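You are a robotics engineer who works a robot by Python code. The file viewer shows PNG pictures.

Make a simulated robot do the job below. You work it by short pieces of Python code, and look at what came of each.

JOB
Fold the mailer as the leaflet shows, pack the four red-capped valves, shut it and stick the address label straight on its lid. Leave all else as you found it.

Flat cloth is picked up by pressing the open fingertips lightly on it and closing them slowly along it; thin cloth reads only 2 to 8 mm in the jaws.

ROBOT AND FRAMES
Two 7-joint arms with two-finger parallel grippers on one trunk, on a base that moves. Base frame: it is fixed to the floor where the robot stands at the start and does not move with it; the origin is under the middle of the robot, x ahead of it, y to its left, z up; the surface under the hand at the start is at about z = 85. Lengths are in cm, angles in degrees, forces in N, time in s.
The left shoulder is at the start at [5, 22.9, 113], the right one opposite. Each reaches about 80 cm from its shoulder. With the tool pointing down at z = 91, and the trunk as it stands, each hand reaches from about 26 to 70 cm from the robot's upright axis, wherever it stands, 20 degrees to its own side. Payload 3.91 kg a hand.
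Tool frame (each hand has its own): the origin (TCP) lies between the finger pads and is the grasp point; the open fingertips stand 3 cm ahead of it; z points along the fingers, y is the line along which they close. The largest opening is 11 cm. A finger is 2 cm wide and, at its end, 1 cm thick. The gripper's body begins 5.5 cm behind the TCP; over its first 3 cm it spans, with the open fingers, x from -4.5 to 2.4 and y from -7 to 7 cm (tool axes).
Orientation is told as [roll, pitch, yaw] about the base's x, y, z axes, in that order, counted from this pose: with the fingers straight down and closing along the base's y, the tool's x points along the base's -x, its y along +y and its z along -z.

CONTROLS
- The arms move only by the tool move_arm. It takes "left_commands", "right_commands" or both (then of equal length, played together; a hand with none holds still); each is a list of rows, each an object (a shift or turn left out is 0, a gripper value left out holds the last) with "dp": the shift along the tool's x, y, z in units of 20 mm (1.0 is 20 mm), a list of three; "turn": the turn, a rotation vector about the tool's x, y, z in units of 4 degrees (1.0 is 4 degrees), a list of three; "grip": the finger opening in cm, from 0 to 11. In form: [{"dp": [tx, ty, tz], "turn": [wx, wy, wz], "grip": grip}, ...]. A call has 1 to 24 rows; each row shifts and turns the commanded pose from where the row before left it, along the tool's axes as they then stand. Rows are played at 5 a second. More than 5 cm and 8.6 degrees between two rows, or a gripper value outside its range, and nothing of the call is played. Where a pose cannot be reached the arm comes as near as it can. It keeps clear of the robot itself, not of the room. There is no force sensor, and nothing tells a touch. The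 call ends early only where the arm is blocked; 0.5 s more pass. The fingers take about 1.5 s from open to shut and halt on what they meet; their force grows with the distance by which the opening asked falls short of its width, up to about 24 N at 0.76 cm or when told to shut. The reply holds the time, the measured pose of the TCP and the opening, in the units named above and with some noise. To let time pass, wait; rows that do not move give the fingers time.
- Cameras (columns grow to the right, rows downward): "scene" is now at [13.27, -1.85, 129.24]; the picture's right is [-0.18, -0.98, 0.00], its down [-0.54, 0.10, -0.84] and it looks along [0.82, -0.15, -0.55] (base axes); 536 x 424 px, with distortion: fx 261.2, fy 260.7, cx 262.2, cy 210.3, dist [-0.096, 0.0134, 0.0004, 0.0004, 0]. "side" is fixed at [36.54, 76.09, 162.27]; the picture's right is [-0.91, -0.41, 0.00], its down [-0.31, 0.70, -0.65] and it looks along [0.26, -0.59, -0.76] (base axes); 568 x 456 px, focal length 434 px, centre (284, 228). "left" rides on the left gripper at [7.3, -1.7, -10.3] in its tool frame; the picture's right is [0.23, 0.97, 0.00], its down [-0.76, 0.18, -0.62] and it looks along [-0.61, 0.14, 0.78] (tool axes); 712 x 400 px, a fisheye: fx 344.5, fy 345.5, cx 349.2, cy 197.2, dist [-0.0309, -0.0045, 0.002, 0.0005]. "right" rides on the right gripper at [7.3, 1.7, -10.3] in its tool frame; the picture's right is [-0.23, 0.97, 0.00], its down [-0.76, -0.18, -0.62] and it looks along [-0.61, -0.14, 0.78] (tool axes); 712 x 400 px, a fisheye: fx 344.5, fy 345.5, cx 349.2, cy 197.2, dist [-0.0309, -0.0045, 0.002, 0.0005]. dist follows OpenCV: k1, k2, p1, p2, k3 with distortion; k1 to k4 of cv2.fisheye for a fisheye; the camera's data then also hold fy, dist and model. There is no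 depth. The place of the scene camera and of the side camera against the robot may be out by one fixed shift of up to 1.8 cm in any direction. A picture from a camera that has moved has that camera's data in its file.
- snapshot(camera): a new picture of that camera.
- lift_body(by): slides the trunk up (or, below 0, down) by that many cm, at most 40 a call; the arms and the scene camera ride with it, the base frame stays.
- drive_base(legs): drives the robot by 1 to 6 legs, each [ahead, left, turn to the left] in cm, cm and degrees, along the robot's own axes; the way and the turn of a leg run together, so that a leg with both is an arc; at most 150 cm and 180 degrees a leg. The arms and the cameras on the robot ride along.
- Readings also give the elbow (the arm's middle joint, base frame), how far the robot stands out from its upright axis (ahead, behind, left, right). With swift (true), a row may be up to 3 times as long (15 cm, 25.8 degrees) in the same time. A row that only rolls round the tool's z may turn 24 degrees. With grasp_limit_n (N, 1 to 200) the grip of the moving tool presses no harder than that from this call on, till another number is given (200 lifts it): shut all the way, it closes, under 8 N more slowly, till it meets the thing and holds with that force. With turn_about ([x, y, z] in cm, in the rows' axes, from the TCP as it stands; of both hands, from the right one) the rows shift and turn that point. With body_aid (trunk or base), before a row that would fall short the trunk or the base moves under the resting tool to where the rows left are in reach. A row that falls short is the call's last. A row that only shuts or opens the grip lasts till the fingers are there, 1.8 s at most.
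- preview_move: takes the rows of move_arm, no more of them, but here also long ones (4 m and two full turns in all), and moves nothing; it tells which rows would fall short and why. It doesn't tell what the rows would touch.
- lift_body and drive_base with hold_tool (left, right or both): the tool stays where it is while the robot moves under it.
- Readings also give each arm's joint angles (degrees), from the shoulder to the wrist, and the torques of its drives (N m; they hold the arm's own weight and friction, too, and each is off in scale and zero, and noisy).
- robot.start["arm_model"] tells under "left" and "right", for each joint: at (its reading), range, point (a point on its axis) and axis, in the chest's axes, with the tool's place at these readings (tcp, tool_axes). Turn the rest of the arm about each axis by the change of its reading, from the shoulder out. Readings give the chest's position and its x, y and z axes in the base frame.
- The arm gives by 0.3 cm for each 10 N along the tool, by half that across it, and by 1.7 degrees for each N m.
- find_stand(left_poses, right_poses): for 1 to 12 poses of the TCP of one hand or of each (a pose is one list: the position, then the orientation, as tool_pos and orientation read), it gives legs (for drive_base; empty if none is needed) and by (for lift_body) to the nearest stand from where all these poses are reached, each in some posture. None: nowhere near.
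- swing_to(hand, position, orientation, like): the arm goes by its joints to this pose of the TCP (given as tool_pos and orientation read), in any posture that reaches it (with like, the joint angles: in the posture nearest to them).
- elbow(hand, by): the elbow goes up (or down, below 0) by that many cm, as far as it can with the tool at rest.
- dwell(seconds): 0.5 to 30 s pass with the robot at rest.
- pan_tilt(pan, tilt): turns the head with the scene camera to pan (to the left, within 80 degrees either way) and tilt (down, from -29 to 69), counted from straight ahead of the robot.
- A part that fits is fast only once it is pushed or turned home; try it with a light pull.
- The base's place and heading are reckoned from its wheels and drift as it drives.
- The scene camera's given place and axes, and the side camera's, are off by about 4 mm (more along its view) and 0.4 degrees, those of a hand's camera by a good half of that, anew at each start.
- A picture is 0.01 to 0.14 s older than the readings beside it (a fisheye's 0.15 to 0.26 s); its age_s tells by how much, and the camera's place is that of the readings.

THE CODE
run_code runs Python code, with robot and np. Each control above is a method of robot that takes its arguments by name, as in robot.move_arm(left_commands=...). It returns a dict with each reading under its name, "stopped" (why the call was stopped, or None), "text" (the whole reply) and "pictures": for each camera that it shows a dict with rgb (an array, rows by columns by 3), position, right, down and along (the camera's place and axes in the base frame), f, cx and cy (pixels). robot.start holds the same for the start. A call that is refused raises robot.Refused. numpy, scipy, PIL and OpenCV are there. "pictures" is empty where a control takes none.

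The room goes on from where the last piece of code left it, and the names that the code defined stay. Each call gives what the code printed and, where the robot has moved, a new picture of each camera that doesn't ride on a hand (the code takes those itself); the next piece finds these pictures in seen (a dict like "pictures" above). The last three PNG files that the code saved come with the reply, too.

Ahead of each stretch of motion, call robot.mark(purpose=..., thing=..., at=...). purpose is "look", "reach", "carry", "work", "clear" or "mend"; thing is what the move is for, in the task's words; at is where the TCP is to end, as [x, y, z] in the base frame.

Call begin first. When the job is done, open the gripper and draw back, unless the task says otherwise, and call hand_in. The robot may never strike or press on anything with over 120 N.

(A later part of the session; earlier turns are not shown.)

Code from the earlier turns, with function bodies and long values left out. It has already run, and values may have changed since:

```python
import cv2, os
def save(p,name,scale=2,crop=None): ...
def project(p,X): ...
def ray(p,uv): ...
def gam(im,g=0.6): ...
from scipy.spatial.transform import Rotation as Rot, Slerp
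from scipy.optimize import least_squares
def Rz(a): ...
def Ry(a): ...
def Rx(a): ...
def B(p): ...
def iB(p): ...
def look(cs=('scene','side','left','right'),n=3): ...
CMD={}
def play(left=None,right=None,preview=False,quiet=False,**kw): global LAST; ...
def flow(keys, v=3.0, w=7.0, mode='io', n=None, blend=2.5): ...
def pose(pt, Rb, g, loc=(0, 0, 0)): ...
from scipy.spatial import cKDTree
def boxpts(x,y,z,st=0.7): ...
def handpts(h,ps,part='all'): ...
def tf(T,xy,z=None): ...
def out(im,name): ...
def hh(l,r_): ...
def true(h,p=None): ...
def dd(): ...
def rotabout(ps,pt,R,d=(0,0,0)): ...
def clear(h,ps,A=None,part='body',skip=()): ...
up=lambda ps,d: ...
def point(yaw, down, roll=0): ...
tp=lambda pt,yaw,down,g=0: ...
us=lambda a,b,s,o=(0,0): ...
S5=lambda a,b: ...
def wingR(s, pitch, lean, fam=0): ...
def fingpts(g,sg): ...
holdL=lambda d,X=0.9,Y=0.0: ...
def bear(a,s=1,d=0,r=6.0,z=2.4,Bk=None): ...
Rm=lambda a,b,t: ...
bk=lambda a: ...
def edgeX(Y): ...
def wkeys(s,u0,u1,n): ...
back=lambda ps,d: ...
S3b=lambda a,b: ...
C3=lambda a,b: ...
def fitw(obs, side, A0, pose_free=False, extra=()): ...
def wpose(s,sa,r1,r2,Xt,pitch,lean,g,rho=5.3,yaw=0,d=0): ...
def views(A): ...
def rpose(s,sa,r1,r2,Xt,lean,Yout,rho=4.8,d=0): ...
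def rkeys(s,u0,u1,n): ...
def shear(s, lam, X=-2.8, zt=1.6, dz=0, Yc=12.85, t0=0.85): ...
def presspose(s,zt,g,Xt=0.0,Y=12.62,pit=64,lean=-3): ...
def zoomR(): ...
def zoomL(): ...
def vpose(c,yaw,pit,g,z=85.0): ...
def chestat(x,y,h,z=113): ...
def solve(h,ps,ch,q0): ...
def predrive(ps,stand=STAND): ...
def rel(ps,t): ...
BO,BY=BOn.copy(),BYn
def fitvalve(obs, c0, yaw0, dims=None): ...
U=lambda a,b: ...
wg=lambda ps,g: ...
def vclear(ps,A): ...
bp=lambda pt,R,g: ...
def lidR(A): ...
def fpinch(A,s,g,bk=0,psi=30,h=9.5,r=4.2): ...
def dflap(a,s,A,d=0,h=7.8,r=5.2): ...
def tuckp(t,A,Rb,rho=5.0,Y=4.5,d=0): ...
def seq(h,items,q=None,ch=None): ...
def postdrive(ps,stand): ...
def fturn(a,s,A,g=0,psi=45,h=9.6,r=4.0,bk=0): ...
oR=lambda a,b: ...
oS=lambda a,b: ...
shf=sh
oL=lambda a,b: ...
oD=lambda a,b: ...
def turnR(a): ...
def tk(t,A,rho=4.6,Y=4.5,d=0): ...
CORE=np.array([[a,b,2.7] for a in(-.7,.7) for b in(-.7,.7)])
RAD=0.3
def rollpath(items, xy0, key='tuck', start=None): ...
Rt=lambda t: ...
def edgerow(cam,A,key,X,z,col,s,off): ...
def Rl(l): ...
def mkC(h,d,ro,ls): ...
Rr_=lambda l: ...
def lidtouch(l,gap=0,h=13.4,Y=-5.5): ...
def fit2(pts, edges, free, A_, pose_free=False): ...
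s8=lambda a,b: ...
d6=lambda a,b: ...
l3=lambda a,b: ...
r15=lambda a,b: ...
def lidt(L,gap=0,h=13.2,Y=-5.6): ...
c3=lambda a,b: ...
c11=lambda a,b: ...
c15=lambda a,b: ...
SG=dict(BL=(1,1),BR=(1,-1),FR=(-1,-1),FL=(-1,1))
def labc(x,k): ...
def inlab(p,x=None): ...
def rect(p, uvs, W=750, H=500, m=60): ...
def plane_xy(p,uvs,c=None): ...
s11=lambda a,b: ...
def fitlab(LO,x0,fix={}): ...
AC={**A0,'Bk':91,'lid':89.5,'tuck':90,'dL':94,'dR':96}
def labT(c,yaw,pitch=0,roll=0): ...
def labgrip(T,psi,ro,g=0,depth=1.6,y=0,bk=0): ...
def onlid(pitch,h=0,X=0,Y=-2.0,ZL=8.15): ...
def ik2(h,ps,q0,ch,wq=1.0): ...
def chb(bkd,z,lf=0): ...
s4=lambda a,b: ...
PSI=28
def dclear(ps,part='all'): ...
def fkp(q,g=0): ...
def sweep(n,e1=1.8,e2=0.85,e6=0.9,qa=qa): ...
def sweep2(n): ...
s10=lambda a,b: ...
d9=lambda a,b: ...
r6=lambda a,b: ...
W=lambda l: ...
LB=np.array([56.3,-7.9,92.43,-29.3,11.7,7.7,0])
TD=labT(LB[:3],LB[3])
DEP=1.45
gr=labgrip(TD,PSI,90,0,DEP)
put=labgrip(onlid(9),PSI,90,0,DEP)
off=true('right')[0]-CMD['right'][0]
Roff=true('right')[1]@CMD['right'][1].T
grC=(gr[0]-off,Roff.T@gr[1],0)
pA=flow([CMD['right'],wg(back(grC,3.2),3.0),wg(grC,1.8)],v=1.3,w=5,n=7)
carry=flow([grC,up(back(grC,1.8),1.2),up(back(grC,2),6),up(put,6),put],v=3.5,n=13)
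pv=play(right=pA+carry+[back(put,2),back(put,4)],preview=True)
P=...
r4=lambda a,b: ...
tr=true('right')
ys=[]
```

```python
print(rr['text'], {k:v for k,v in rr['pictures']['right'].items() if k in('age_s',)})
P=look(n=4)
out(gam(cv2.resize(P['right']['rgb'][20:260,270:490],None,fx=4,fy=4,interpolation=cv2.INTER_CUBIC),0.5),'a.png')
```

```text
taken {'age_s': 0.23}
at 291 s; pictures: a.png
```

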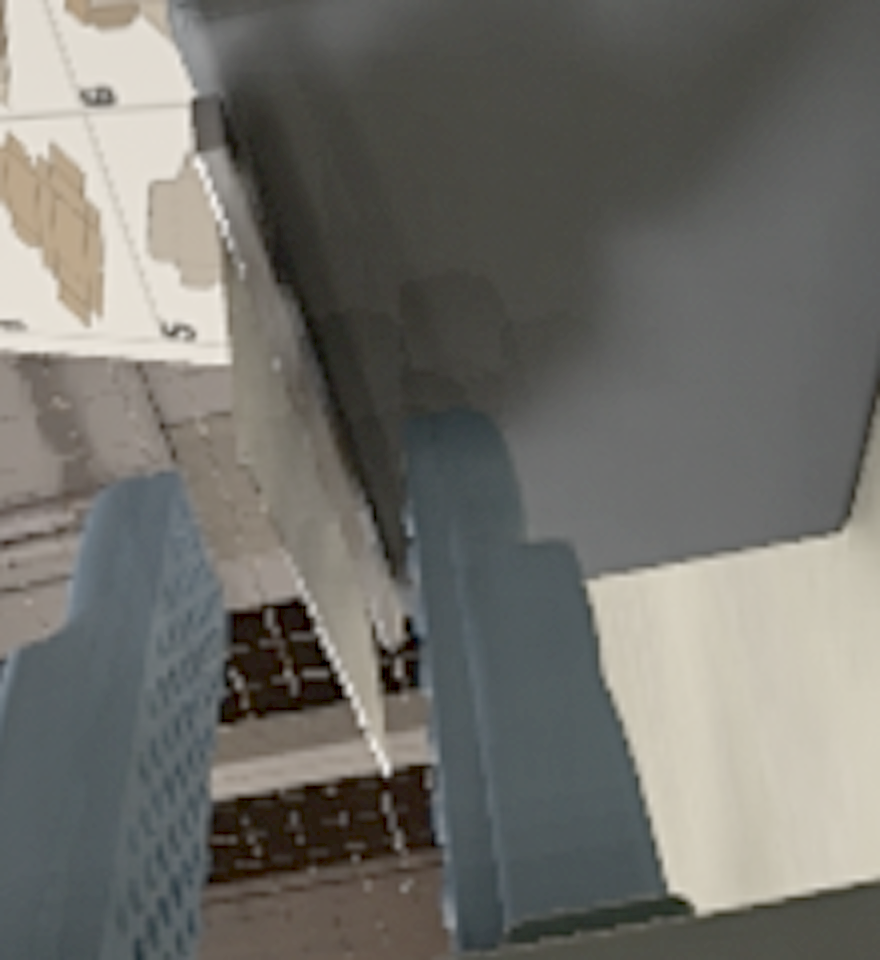

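```python
g0=wg(CMD['right'],0)
r=play(right=[g0,g0]); dd()
P=look(n=4); PGr=dict(P); trG=true('right')
out(gam(cv2.resize(P['right']['rgb'][20:260,270:490],None,fx=4,fy=4,interpolation=cv2.INTER_CUBIC),0.5),'a.png')
save(P['scene'],'b.png',10,(405,170,505,270)); save(P['side'],'c.png',9,(300,125,420,205))
```

```text
t 291.8 stopped None chest z 119.6
  left box [-3.88 14.54 23.91] err [-0.07 -0.04  0.14] rot err [ 0.05 -0.08  0.06] gap 0.0 q [103.  56. -96. 123. -87.  52.   9.] elb [-22.  52.  38.]
  right box [ -4.53 -40.15   7.74] err [-0.11  0.1   0.03] rot err [0.42 0.42 0.11] gap 0.0 q [ -32.   60.    4.  100. -130.  -23.   97.] elb [-51. -44.  20.]
left defl [ 0.02 -0.13  0.05] [ 0.01 -0.1   0.09] tq [8.87, -0.58, 5.76, -1.33, -0.07, -0.72, -0.07]
right defl [ 0.03  0.04 -0.26] [0.23 0.45 0.11] tq [4.09, 8.48, 5.1, 3.38, 0.02, -0.91, -0.12]
at 292 s; pictures: scene, side, a.png, b.png, c.png
```

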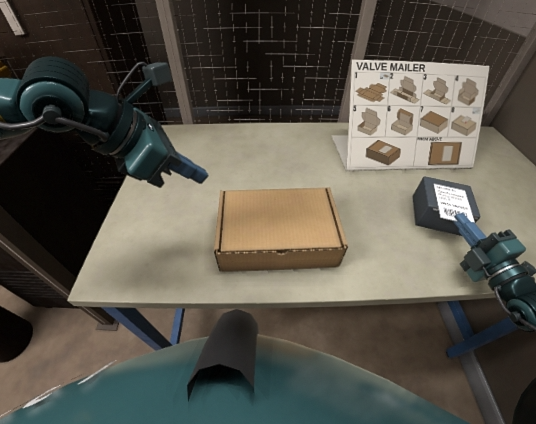

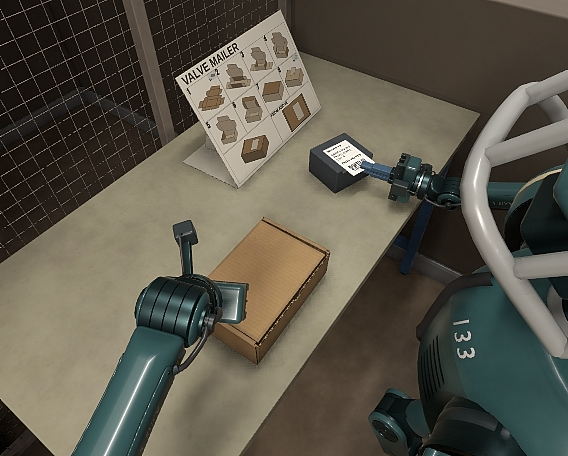

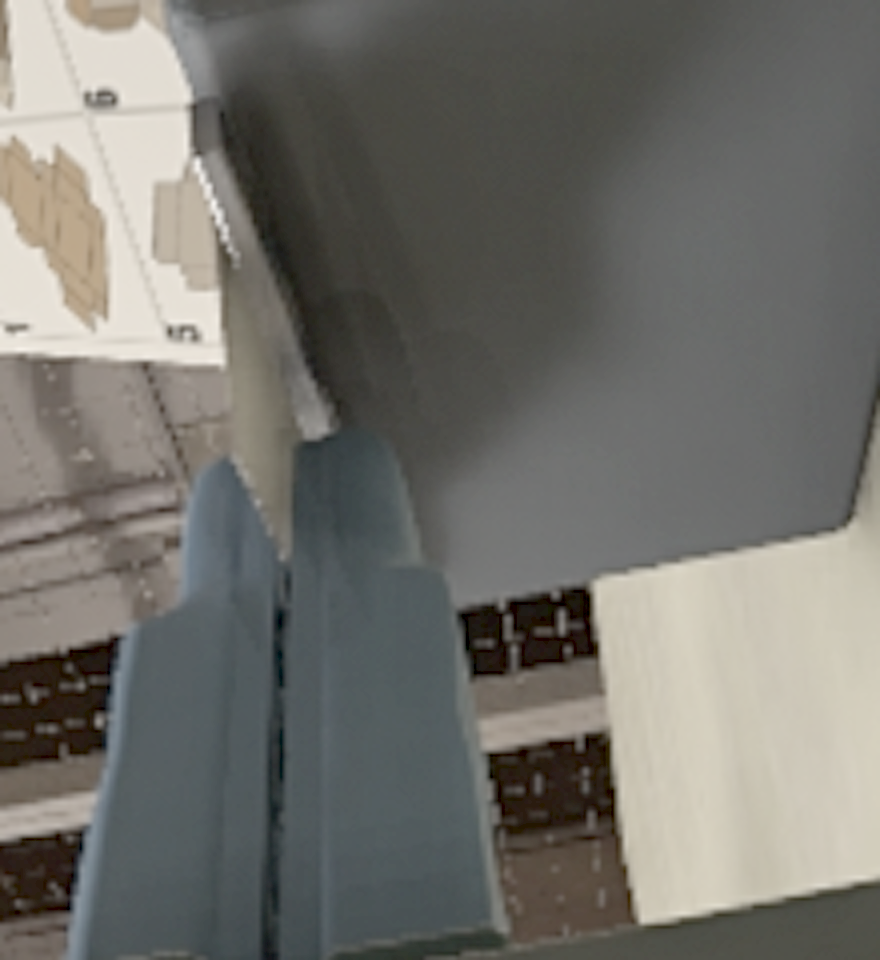

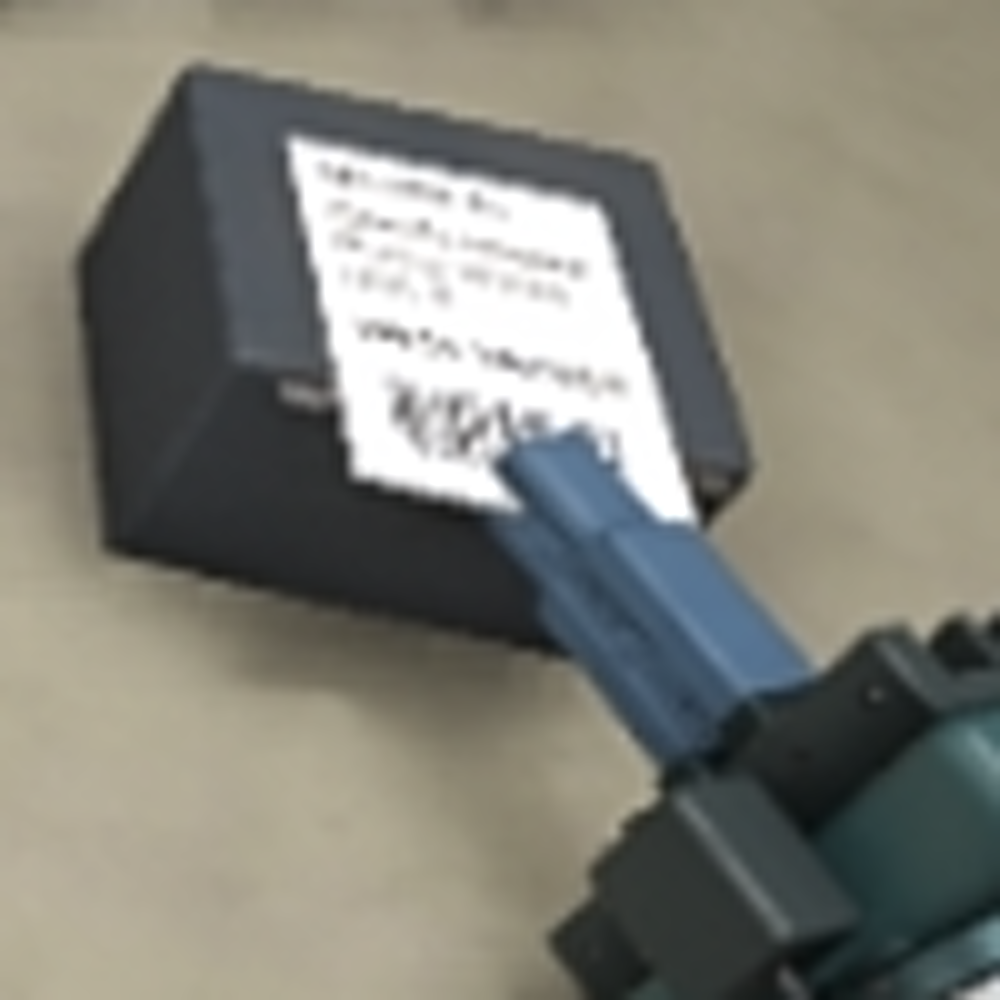

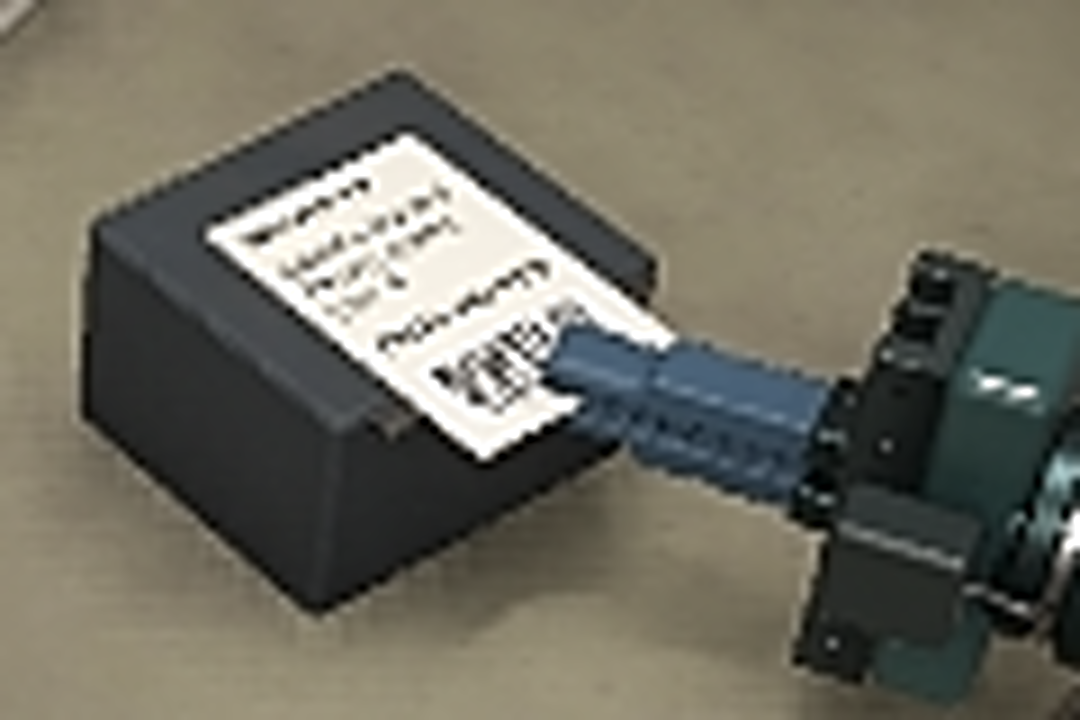

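```python
axL=Rz(LB[3])[:,0]
mv=lambda ps,d:(ps[0]+np.array(d,float),ps[1],ps[2])
k1=mv(g0,-1.0*axL+[0,0,0.45]); k2=mv(g0,-2.0*axL+[0,0,2.0]); k3=mv(g0,-2.3*axL+[0,0.8,5.0])
pth=[mv(g0,-0.3*axL+[0,0,0.12]),mv(g0,-0.65*axL+[0,0,0.28]),k1]+flow([k1,k2,k3],v=1.3,mode='l',n=4,blend=1.0)
robot.mark(purpose='carry',thing='address label',at=list(map(float,put[0])))
r=play(right=pth); dd()
P=look(n=4)
save(P['right'],'a.png',1.5); save(P['scene'],'b.png',8,(405,150,525,270)); save(P['side'],'c.png',8,(300,110,430,205))
```

```text
t 293.8 stopped None chest z 119.6
  left box [-3.87 14.53 23.91] err [-0.06 -0.05  0.14] rot err [ 0.05 -0.08  0.06] gap 0.0 q [103.  56. -96. 123. -87.  52.   9.] elb [-22.  52.  38.]
  right box [ -6.8  -38.43  12.72] err [-0.08  0.25  0.01] rot err [0.36 0.11 0.11] gap 0.0 q [ -46.   57.   20.  113. -126.  -16.   93.] elb [-54. -43.  22.]
left defl [ 0.02 -0.14  0.05] [ 0.02 -0.09  0.09] tq [9.46, -0.44, 5.81, -0.85, -0.13, -0.67, -0.08]
right defl [-0.17  0.15 -0.08] [0.14 0.08 0.15] tq [2.82, 6.16, 5.29, 3.14, -0.12, -0.9, -0.2]
at 294 s; pictures: scene, side, a.png, b.png, c.png
```

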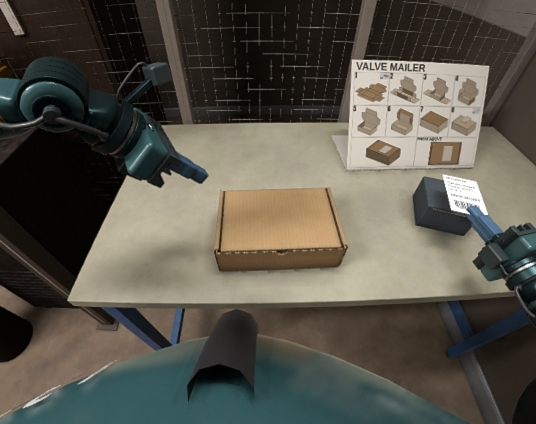

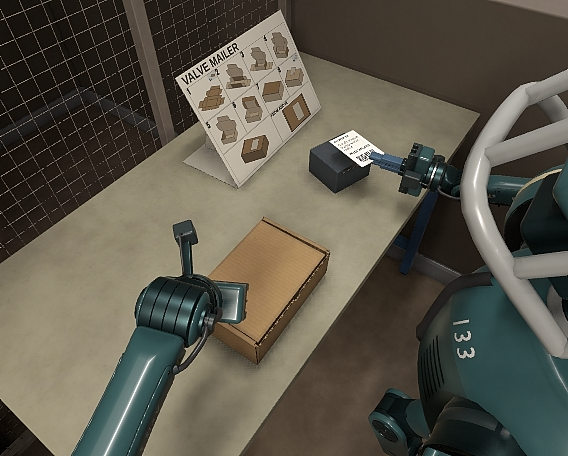

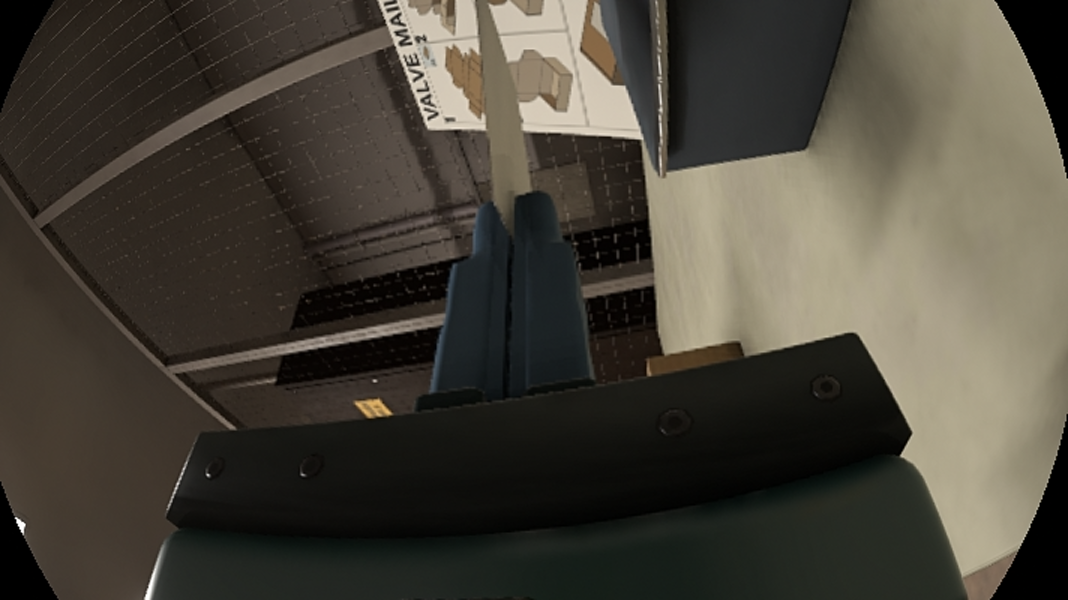

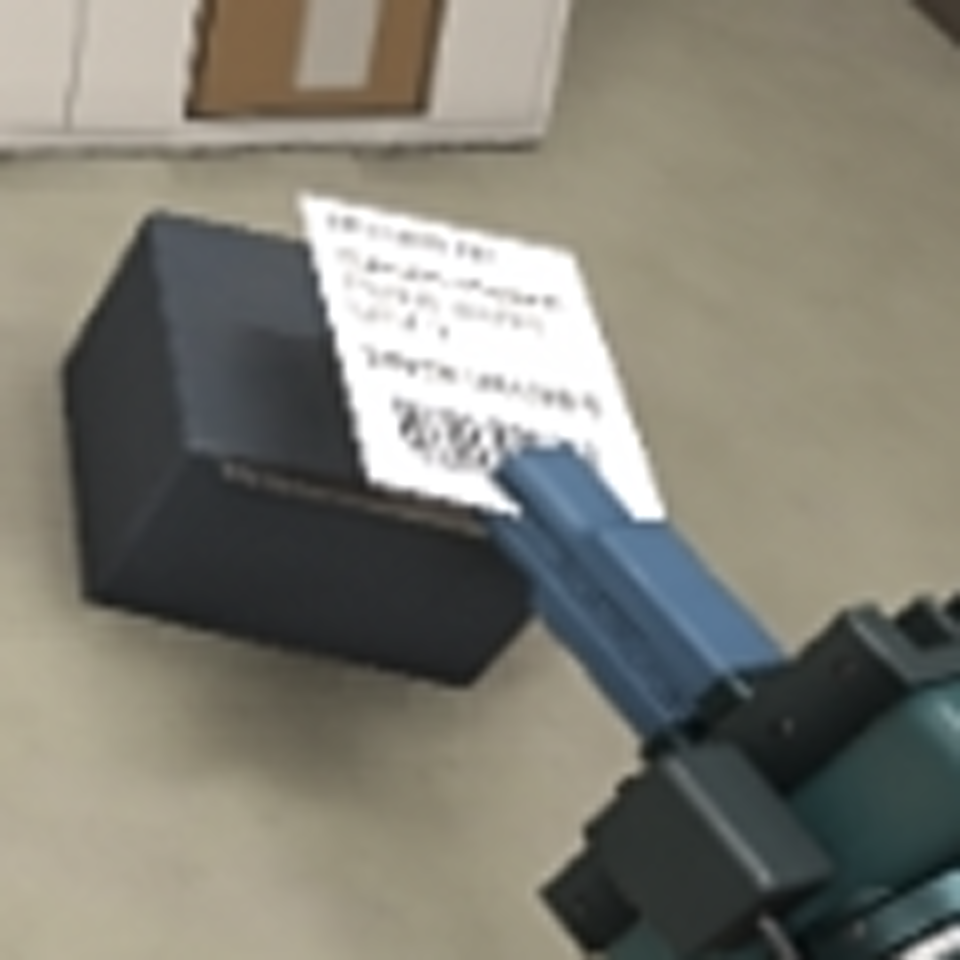

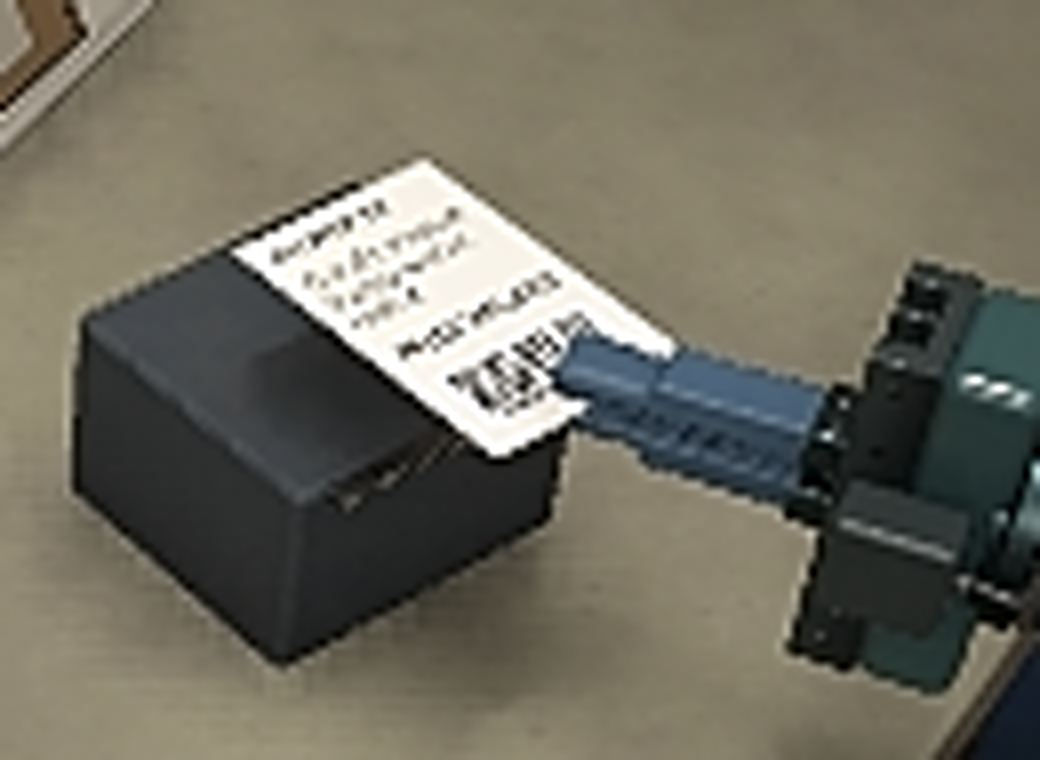

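```python
def M(ps): T=np.eye(4); T[:3,:3]=ps[1]; T[:3,3]=ps[0]; return T
THL=np.linalg.inv(M(trG))@TD; print(THL.round(3))
THL0=np.linalg.inv(M(labgrip(TD,PSI,90,0,DEP)))@TD; print(THL0.round(3))
# refit the box pose (closed) from scene and side
save(P['scene'],'a.png',8,(205,175,360,280)); save(P['side'],'b.png',6,(170,190,350,380))
def handfor(TL,g=0):
    T=TL@np.linalg.inv(THL0); return (T[:3,3],T[:3,:3],g)
put=handfor(onlid(9)); hov=handfor(onlid(8,h=2.2))
preL=tp([4.0,4.8,14.5],-70,58)
c=CMD['right']
keys=[c,(B([-7.5,-30,15]),Rm(c[1],hov[1],0.25),0),(B([-7.0,-10,14.5]),Rm(c[1],hov[1],0.9),0),hov]
pR=flow(keys,v=3.0,w=6,n=16); pL=flow([CMD['left'],preL],n=16)
for a,b in list(zip(pR,pL))[1::2]:
    TL=M(a)@THL0; cs=iB(tf(TL,[[sx*5.8,sy*3.85,0] for sx in(1,-1) for sy in (1,-1)]))
    print(iB(a[0]).round(1),clear('right',a,AC,'body'),clear('right',a,AC,'fing'),'label z',cs[:,2].min().round(1),'hh',hh(b,a),'L-label',cKDTree(handpts('left',b)).query(cs)[0].min().round(1))
print(clear('right',put,AC,'body'),clear('right',put,AC,'fing'))
play(left=pL,right=pR+[put,shf(put,[-2,0,0]),shf(put,[-4,0,0])],preview=True)
```

```text
[[ 0.47 -0.88 -0.01  1.97]
 [-0.    0.01 -1.    0.  ]
 [ 0.88  0.47 -0.    6.78]
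 [ 0.    0.    0.    1.  ]]
[[ 0.47 -0.88  0.    2.07]
 [ 0.   -0.   -1.    0.  ]
 [ 0.88  0.47  0.    6.88]
 [ 0.    0.    0.    1.  ]]
[ -6.9 -36.6  13.3] sR 21.0 tab 7.3 r1R 22.9 tab 11.7 label z 13.2 hh 45.5 L-label 44.1
[ -7.3 -31.9  14.5] sR 16.9 tab 8.6 r1R 18.5 tab 12.9 label z 14.2 hh 40.5 L-label 37.9
[ -7.4 -26.5  14.9] F 12.5 tab 9.1 sR 13.4 tab 13.3 label z 14.3 hh 34.1 L-label 31.2
[ -7.3 -21.   14.8] F 8.3 tab 9.1 sR 8.6 tab 13.1 label z 13.8 hh 27.4 L-label 24.6
[ -7.1 -15.5  14.6] F 5.7 tab 9.1 sR 5.3 tab 13.0 label z 13.3 hh 20.8 L-label 18.3
[ -7.  -10.1  14.3] F 3.5 tab 8.8 lid 4.7 tab 12.6 label z 12.7 hh 14.8 L-label 11.9
[-6.9 -5.5 12.9] F 2.4 tab 7.4 lid 3.3 tab 11.2 label z 11.1 hh 10.7 L-label 6.8
[-6.9 -3.4 12.1] F 2.3 tab 6.7 lid 2.5 tab 10.4 label z 10.4 hh 9.6 L-label 5.3
F 2.0 tab 4.8 lid 0.6 tab 8.4
every row is in reach
at 294 s; pictures: scene, side, a.png, b.png
```

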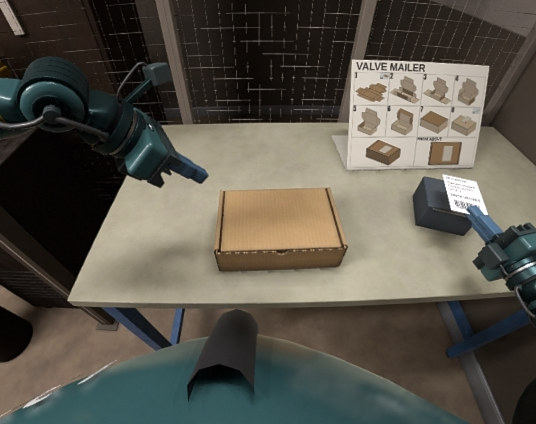

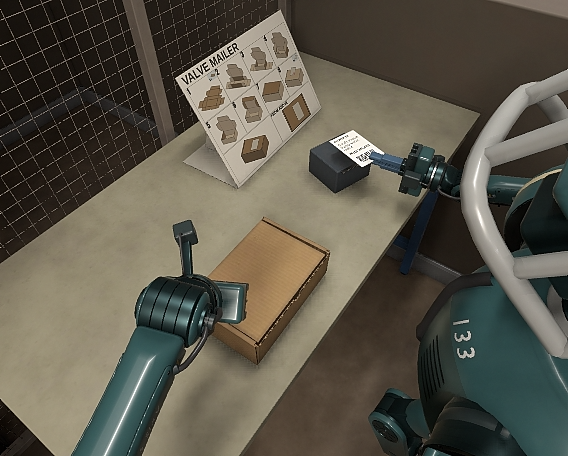

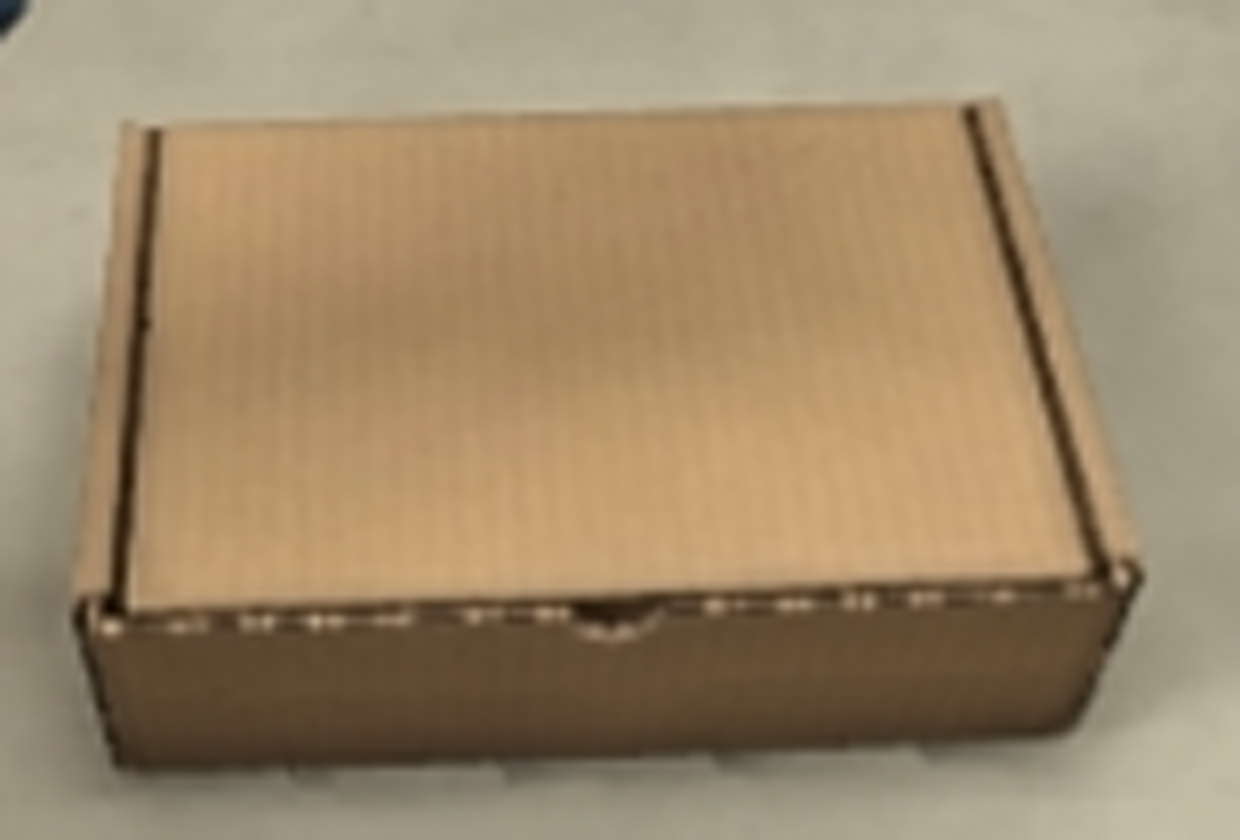

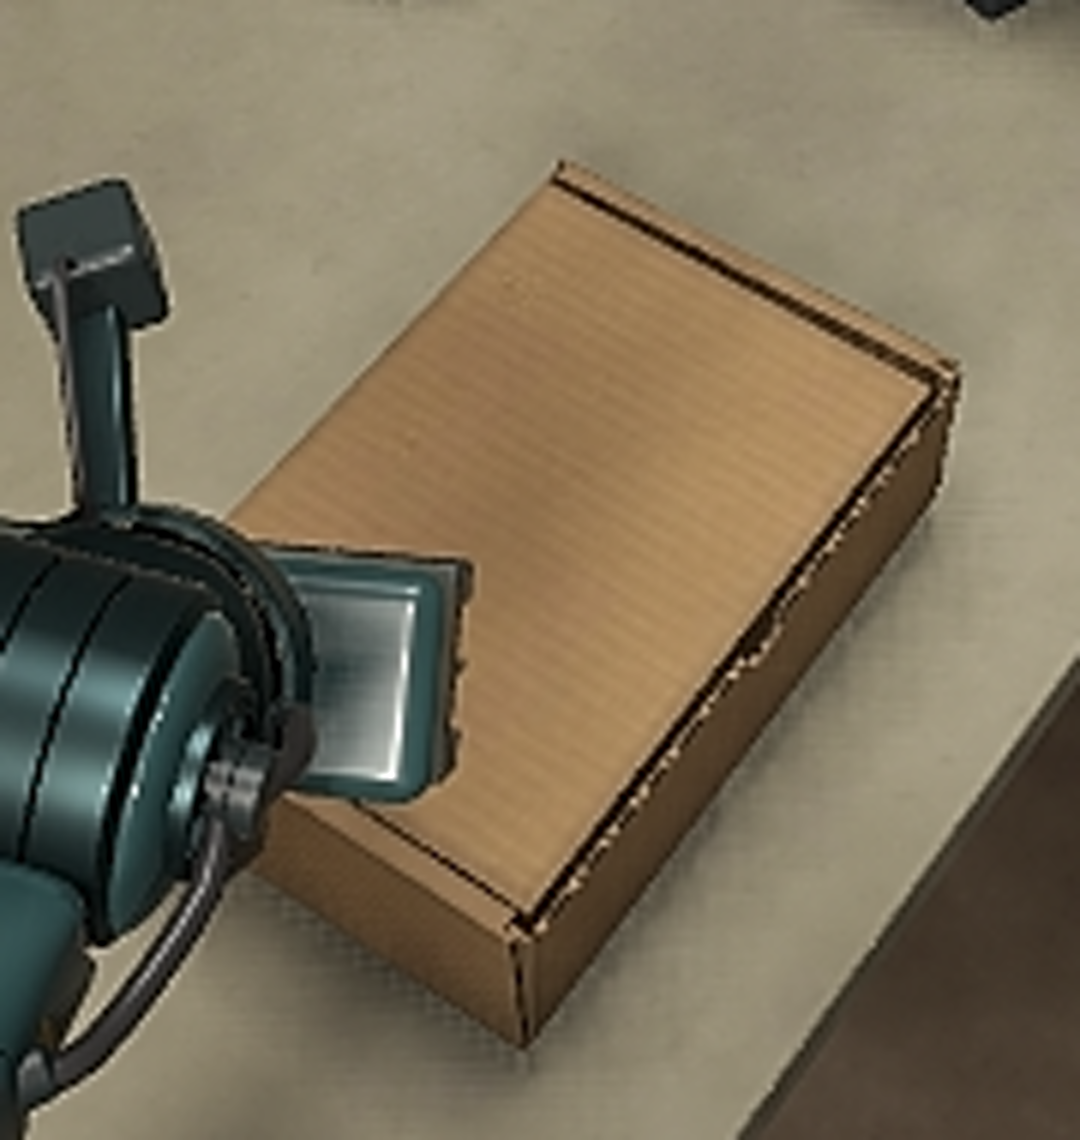

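```python
pv=play(left=pL,right=pR,preview=True)
if 'every row' in pv['text']:
    r=play(left=pL,right=pR); dd()
    P=look(n=5)
    save(P['scene'],'a.png',8,(205,165,360,280)); save(P['side'],'b.png',6,(170,190,350,380)); save(P['left'],'c.png',1.5)
```

```text
every row is in reach
t 297.6 stopped None chest z 119.51
  left box [ 3.49  6.28 17.16] err [ 0.03 -0.02  0.12] rot err [ 0.11 -0.32 -0.24] gap 0.0 q [ 95.  32. -98.  97. -85.  52.  -4.] elb [-14.  42.  36.]
  right box [-6.97 -3.33 12.23] err [-0.05  0.08  0.08] rot err [ 0.03  0.27 -0.3 ] gap 0.0 q [ -19.    2.  -14.  132. -152.   35.   65.] elb [-51. -18.   5.]
left defl [-0.12 -0.1   0.05] [ 0.1  -0.16 -0.02] tq [12.96, 0.79, 6.5, -0.22, -0.08, -0.65, -0.04]
right defl [ 0.05  0.1  -0.  ] [-0.15  0.14 -0.17] tq [3.09, -1.3, -0.82, 6.45, 0.29, -0.73, -0.12]
at 298 s; pictures: scene, side, a.png, b.png, c.png
```

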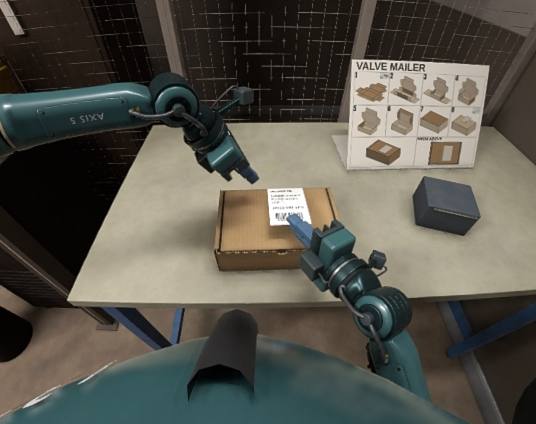

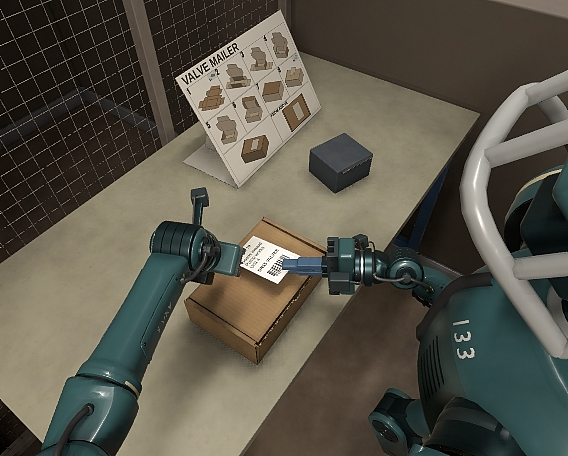

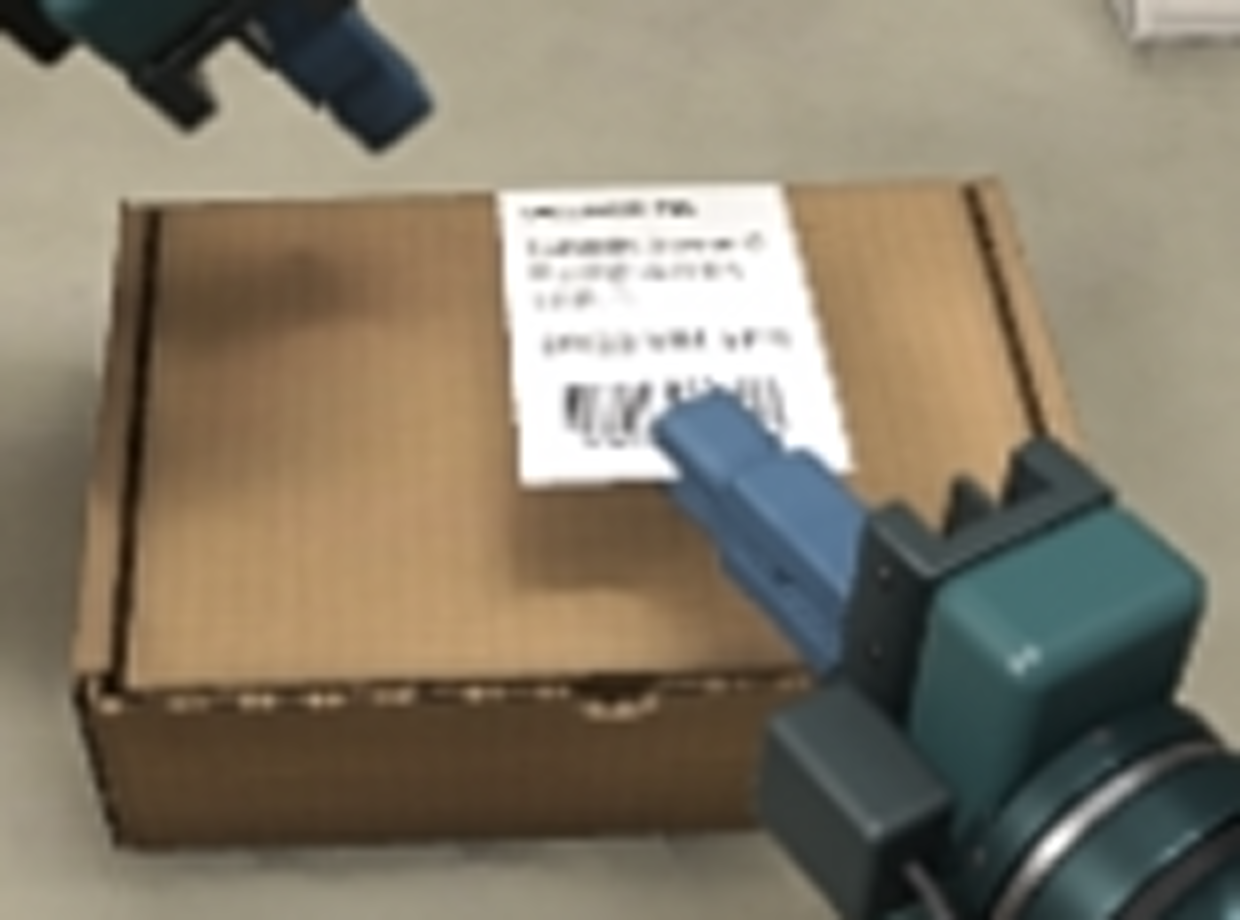

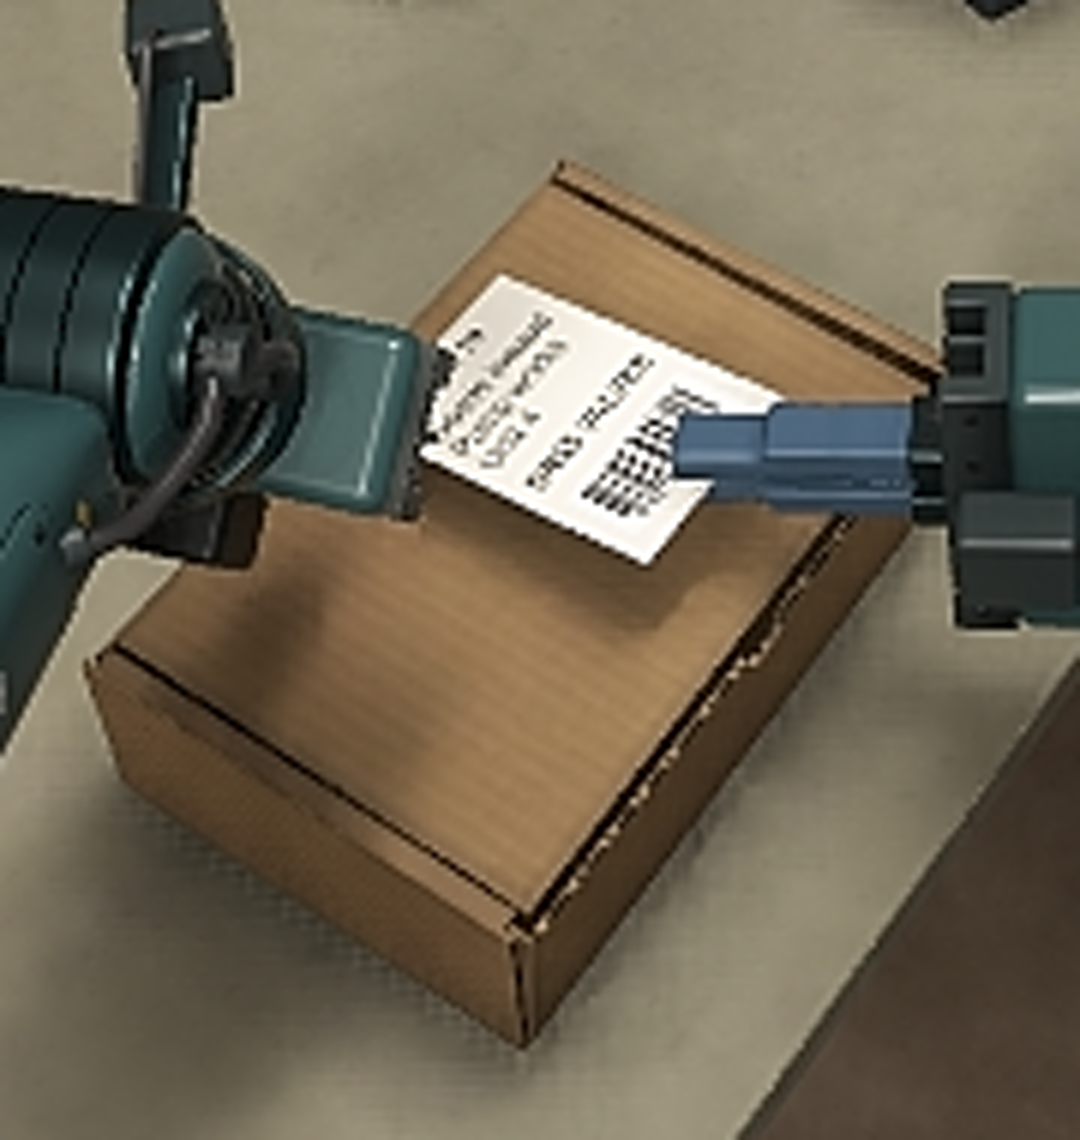

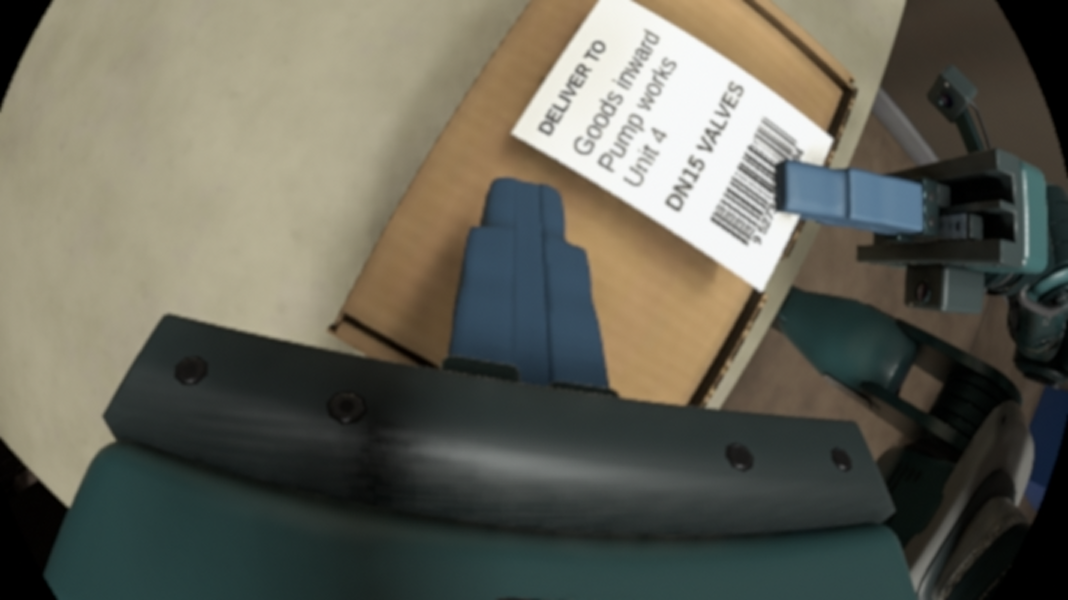

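```python
def relfit(obsP,obsE,TL0,prior=(0.5,0.5,0.15,3,0.7,0.7),verbose=True):
    # obsP: (cam,'lid'|'lab',xyz,uv); obsE: (cam,kind,a,b,uv). label points in units of half sizes
    cams=['scene','side','left','right']
    def parts(x):
        Tb=np.eye(4); Tb[:3,:3]=Rz(BY+x[2]); Tb[:3,3]=B([x[0],x[1],0])
        D=np.eye(4); D[:3,:3]=Rz(x[6])@Ry(x[7])@Rx(x[8]); D[:3,3]=x[3:6]; return Tb,TL0@D
    def W_(x,kind,Q,c):
        Tb,TL=parts(x); Q=np.atleast_2d(np.array(Q,float))
        Wp=tf(Tb,Q) if kind=='lid' else tf(TL,Q*[x[9]/2,x[10]/2,1])
        return Wp+x[11+3*cams.index(c):14+3*cams.index(c)]
    def f(x):
        o=[]
        for c,k,Q,uv in obsP: o+=list((project(P[c],W_(x,k,Q,c)[0])-uv)/SIG[c])
        for c,k,a,b,uv in obsE:
            U_=project(P[c],W_(x,k,np.linspace(a,b,80),c)); i=min(np.argmin(np.linalg.norm(U_-uv,axis=1)),78); d=U_[i+1]-U_[i]; d/=np.linalg.norm(d)
            o.append((d[0]*(uv[1]-U_[i,1])-d[1]*(uv[0]-U_[i,0]))/SIG[c])
        return np.r_[o,x[3:9]/np.array(prior),(x[9]-11.55)/0.3,(x[10]-7.65)/0.3,x[11:17]/0.35,x[17:23]/0.15]
    s_=least_squares(f,np.r_[np.zeros(9),11.55,7.65,np.zeros(12)],loss='soft_l1'); x=s_.x; Tb,TL=parts(x); Rel=np.linalg.inv(Tb)@TL
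    e=Rot.from_matrix(Rel[:3,:3]).as_euler('ZYX',degrees=True)
    if verbose: print('box d',x[:3].round(2),'label d',x[3:9].round(2),'size',x[9:11].round(2),'cam',x[11:].round(2)); print(s_.fun.round(1))
    print('label in box: centre',Rel[:3,3].round(2),'yaw,pitch,roll',e.round(2)); print(tf(Rel,[[a*x[9]/2,b*x[10]/2,0] for a,b in SG.values()]).round(2))
    return x,Tb,TL
SIG=dict(scene=0.35,side=0.35,left=1.2,right=1.2)
LBL,LBR,LFL,LFR=(8.1,11.55,8.12),(8.1,-11.55,8.12),(-7.9,11.55,8.0),(-7.9,-11.55,8.0)
bl,br,fl,fr=(1,1,0),(1,-1,0),(-1,1,0),(-1,-1,0)
S8=lambda a,b:np.array(us(a,b,8,(205,165)))
obsP=[('scene','lid',LBL,S8(163,209)),('scene','lid',LBR,S8(963,186)),('scene','lid',LFL,S8(130,687)),('scene','lid',LFR,S8(1094,655)),
('scene','lab',bl,S8(497,191)),('scene','lab',br,S8(781,184)),('scene','lab',fl,S8(521,488)),('scene','lab',fr,S8(856,472)),
('side','lid',LBL,d6(118,642)),('side','lid',LBR,d6(553,184)),('side','lid',LFL,d6(525,914)),('side','lid',LFR,d6(932,394)),('side','lab',br,d6(503,274)),('side','lab',fl,d6(646,566)),
('left','lab',bl,r15(511,133)),('left','lab',fl,r15(762,291)),('left','lab',fr,r15(834,141)),('left','lid',LBL,r15(343,312)),('left','lid',LFR,r15(849,88))]
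obsE=[('side','lab',bl,fl,d6(421,452)),('side','lab',br,fr,d6(785,400)),('left','lab',bl,br,r15(599,0)),('left','lab',br,fr,r15(634,0)),('left','lid',LBL,LBR,r15(529,0)),('left','lid',LFL,LFR,r15(752,292)),('left','lid',LFL,LFR,r15(698,404)),('left','lid',LBL,LFL,r15(430,366)),('left','lid',LBR,LFR,r15(745,0))]
trH=true('right'); x,Tb,TLm=relfit(obsP,obsE,M(trH)@THL0)
```

```text
box d [-0.37  0.19 -0.22] label d [-0.47  0.35  0.25 -0.04 -0.83  0.01] size [11.33  7.59] cam [-0.03 -0.26  0.03  0.16 -0.06 -0.09 -0.03  0.09  0.07  0.    0.    0.  ]
[-0.3  0.   1.3  1.2 -4.  -1.1 -0.  -0.4  1.1  0.4  0.2  0.3  0.3 -1.2 -0.8  1.  -0.3  2.  -1.8  0.7  3.  -0.9  0.4 -4.8 -1.3  0.3  0.8 -0.2 -0.1
 -0.2 -0.7  1.3  0.  -0.5 -1.3 -0.3 -0.7  2.5 -1.8  0.8 -0.1  0.6 -2.4 -1.7  3.8  1.3  0.7 -0.9  0.7  1.7 -0.  -1.2  0.  -0.7 -0.2 -0.1 -0.7  0.1
  0.5 -0.2 -0.3 -0.2  0.6  0.4  0.   0.   0. ]
label in box: centre [ 0.05 -1.76 11.45] yaw,pitch,roll [-0.01  7.31 -0.14]
[[ 5.67  2.03 10.72]
 [ 5.68 -5.56 10.74]
 [-5.57 -5.56 12.18]
 [-5.57  2.03 12.16]]
at 298 s; pictures: none, as the robot has not moved
```

```python
Rb_=Tb[:3,:3]; far=tf(TLm,[[x[9]/2,0,0]])[0]
tgt=tf(Tb,[[5.67,-2.0,8.12-0.05]])[0]
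Rfix=Rb_@Ry(8.8)@TLm[:3,:3].T
def putpose(s): return rotabout(CMD0,far,Rm(np.eye(3),Rfix,min(1,s*1.4)),(tgt-far)*np.array([min(1,s*1.6),min(1,s*1.6),s]))
CMD0=CMD['right']; pR=[putpose(s) for s in (0.15,0.38,0.6,0.78,0.9,0.97,1.0)]
print(iB(pR[-1][0]),clear('right',pR[-1],AC,'body'),clear('right',pR[-1],AC,'fing'))
RL=point(-70,62)
# place of the label on the lid, in the hands' frame
TLflat=np.eye(4); TLflat[:3,:3]=Rb_; TLflat[:3,3]=tgt-Rb_@[x[9]/2,0,0]
def ltouch(lx,ly,h,Rb=RL,g=0):
    Cc=CORE@Rb.T; low=Cc[Cc[:,2]<Cc[:,2].min()+0.05].mean(0)-[0,0,RAD]
    return pose(iB(tf(TLflat,[[lx,ly,h]])[0])-low,Rb,g)
aboveL=ltouch(4.3,0,2.2)
pL=flow([CMD['left'],aboveL],n=7)
print(iB(aboveL[0]),hh(aboveL,pR[-1]))
pv=play(left=pL,right=pR+[shf(pR[-1],[-2,0,0]),shf(pR[-1],[-4,0,0])],preview=True)
if 'every row' in pv['text']:
    r=play(left=pL,right=pR); dd()
    P=look(n=5)
    save(P['scene'],'a.png',8,(205,165,360,280)); out(gam(cv2.resize(P['right']['rgb'][0:260,270:490],None,fx=4,fy=4,interpolation=cv2.INTER_CUBIC),0.6),'b.png'); save(P['left'],'c.png',1.5)
```

```text
[-6.89 -3.64  9.8 ] F 2.0 tab 4.5 lid 0.2 tab 8.1
[ 3.7  -1.22 13.28] 6.3
every row is in reach
t 299.5 stopped None chest z 119.54
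  left box [ 3.68 -1.06 13.33] err [-0.02  0.15  0.05] rot err [-0.   -0.28 -0.21] gap 0.0 q [  93.   17. -102.   86.  -87.   51.    1.] elb [-11.  34.  35.]
  right box [-7.02 -3.65  9.97] err [-0.13 -0.01  0.17] rot err [ 0.09 -0.32 -0.35] gap 0.0 q [ -20.    3.  -14.  130. -150.   31.   64.] elb [-52. -18.   5.]
left defl [ 0.05 -0.01 -0.04] [-0.06 -0.28 -0.07] tq [13.2, 0.09, 6.45, -0.56, -0.17, -0.73, -0.05]
right defl [-0.13  0.13  0.08] [-0.11 -0.12 -0.34] tq [2.34, -0.77, -1.25, 5.14, 0.33, -0.39, -0.08]
at 299 s; pictures: scene, side, a.png, b.png, c.png
```

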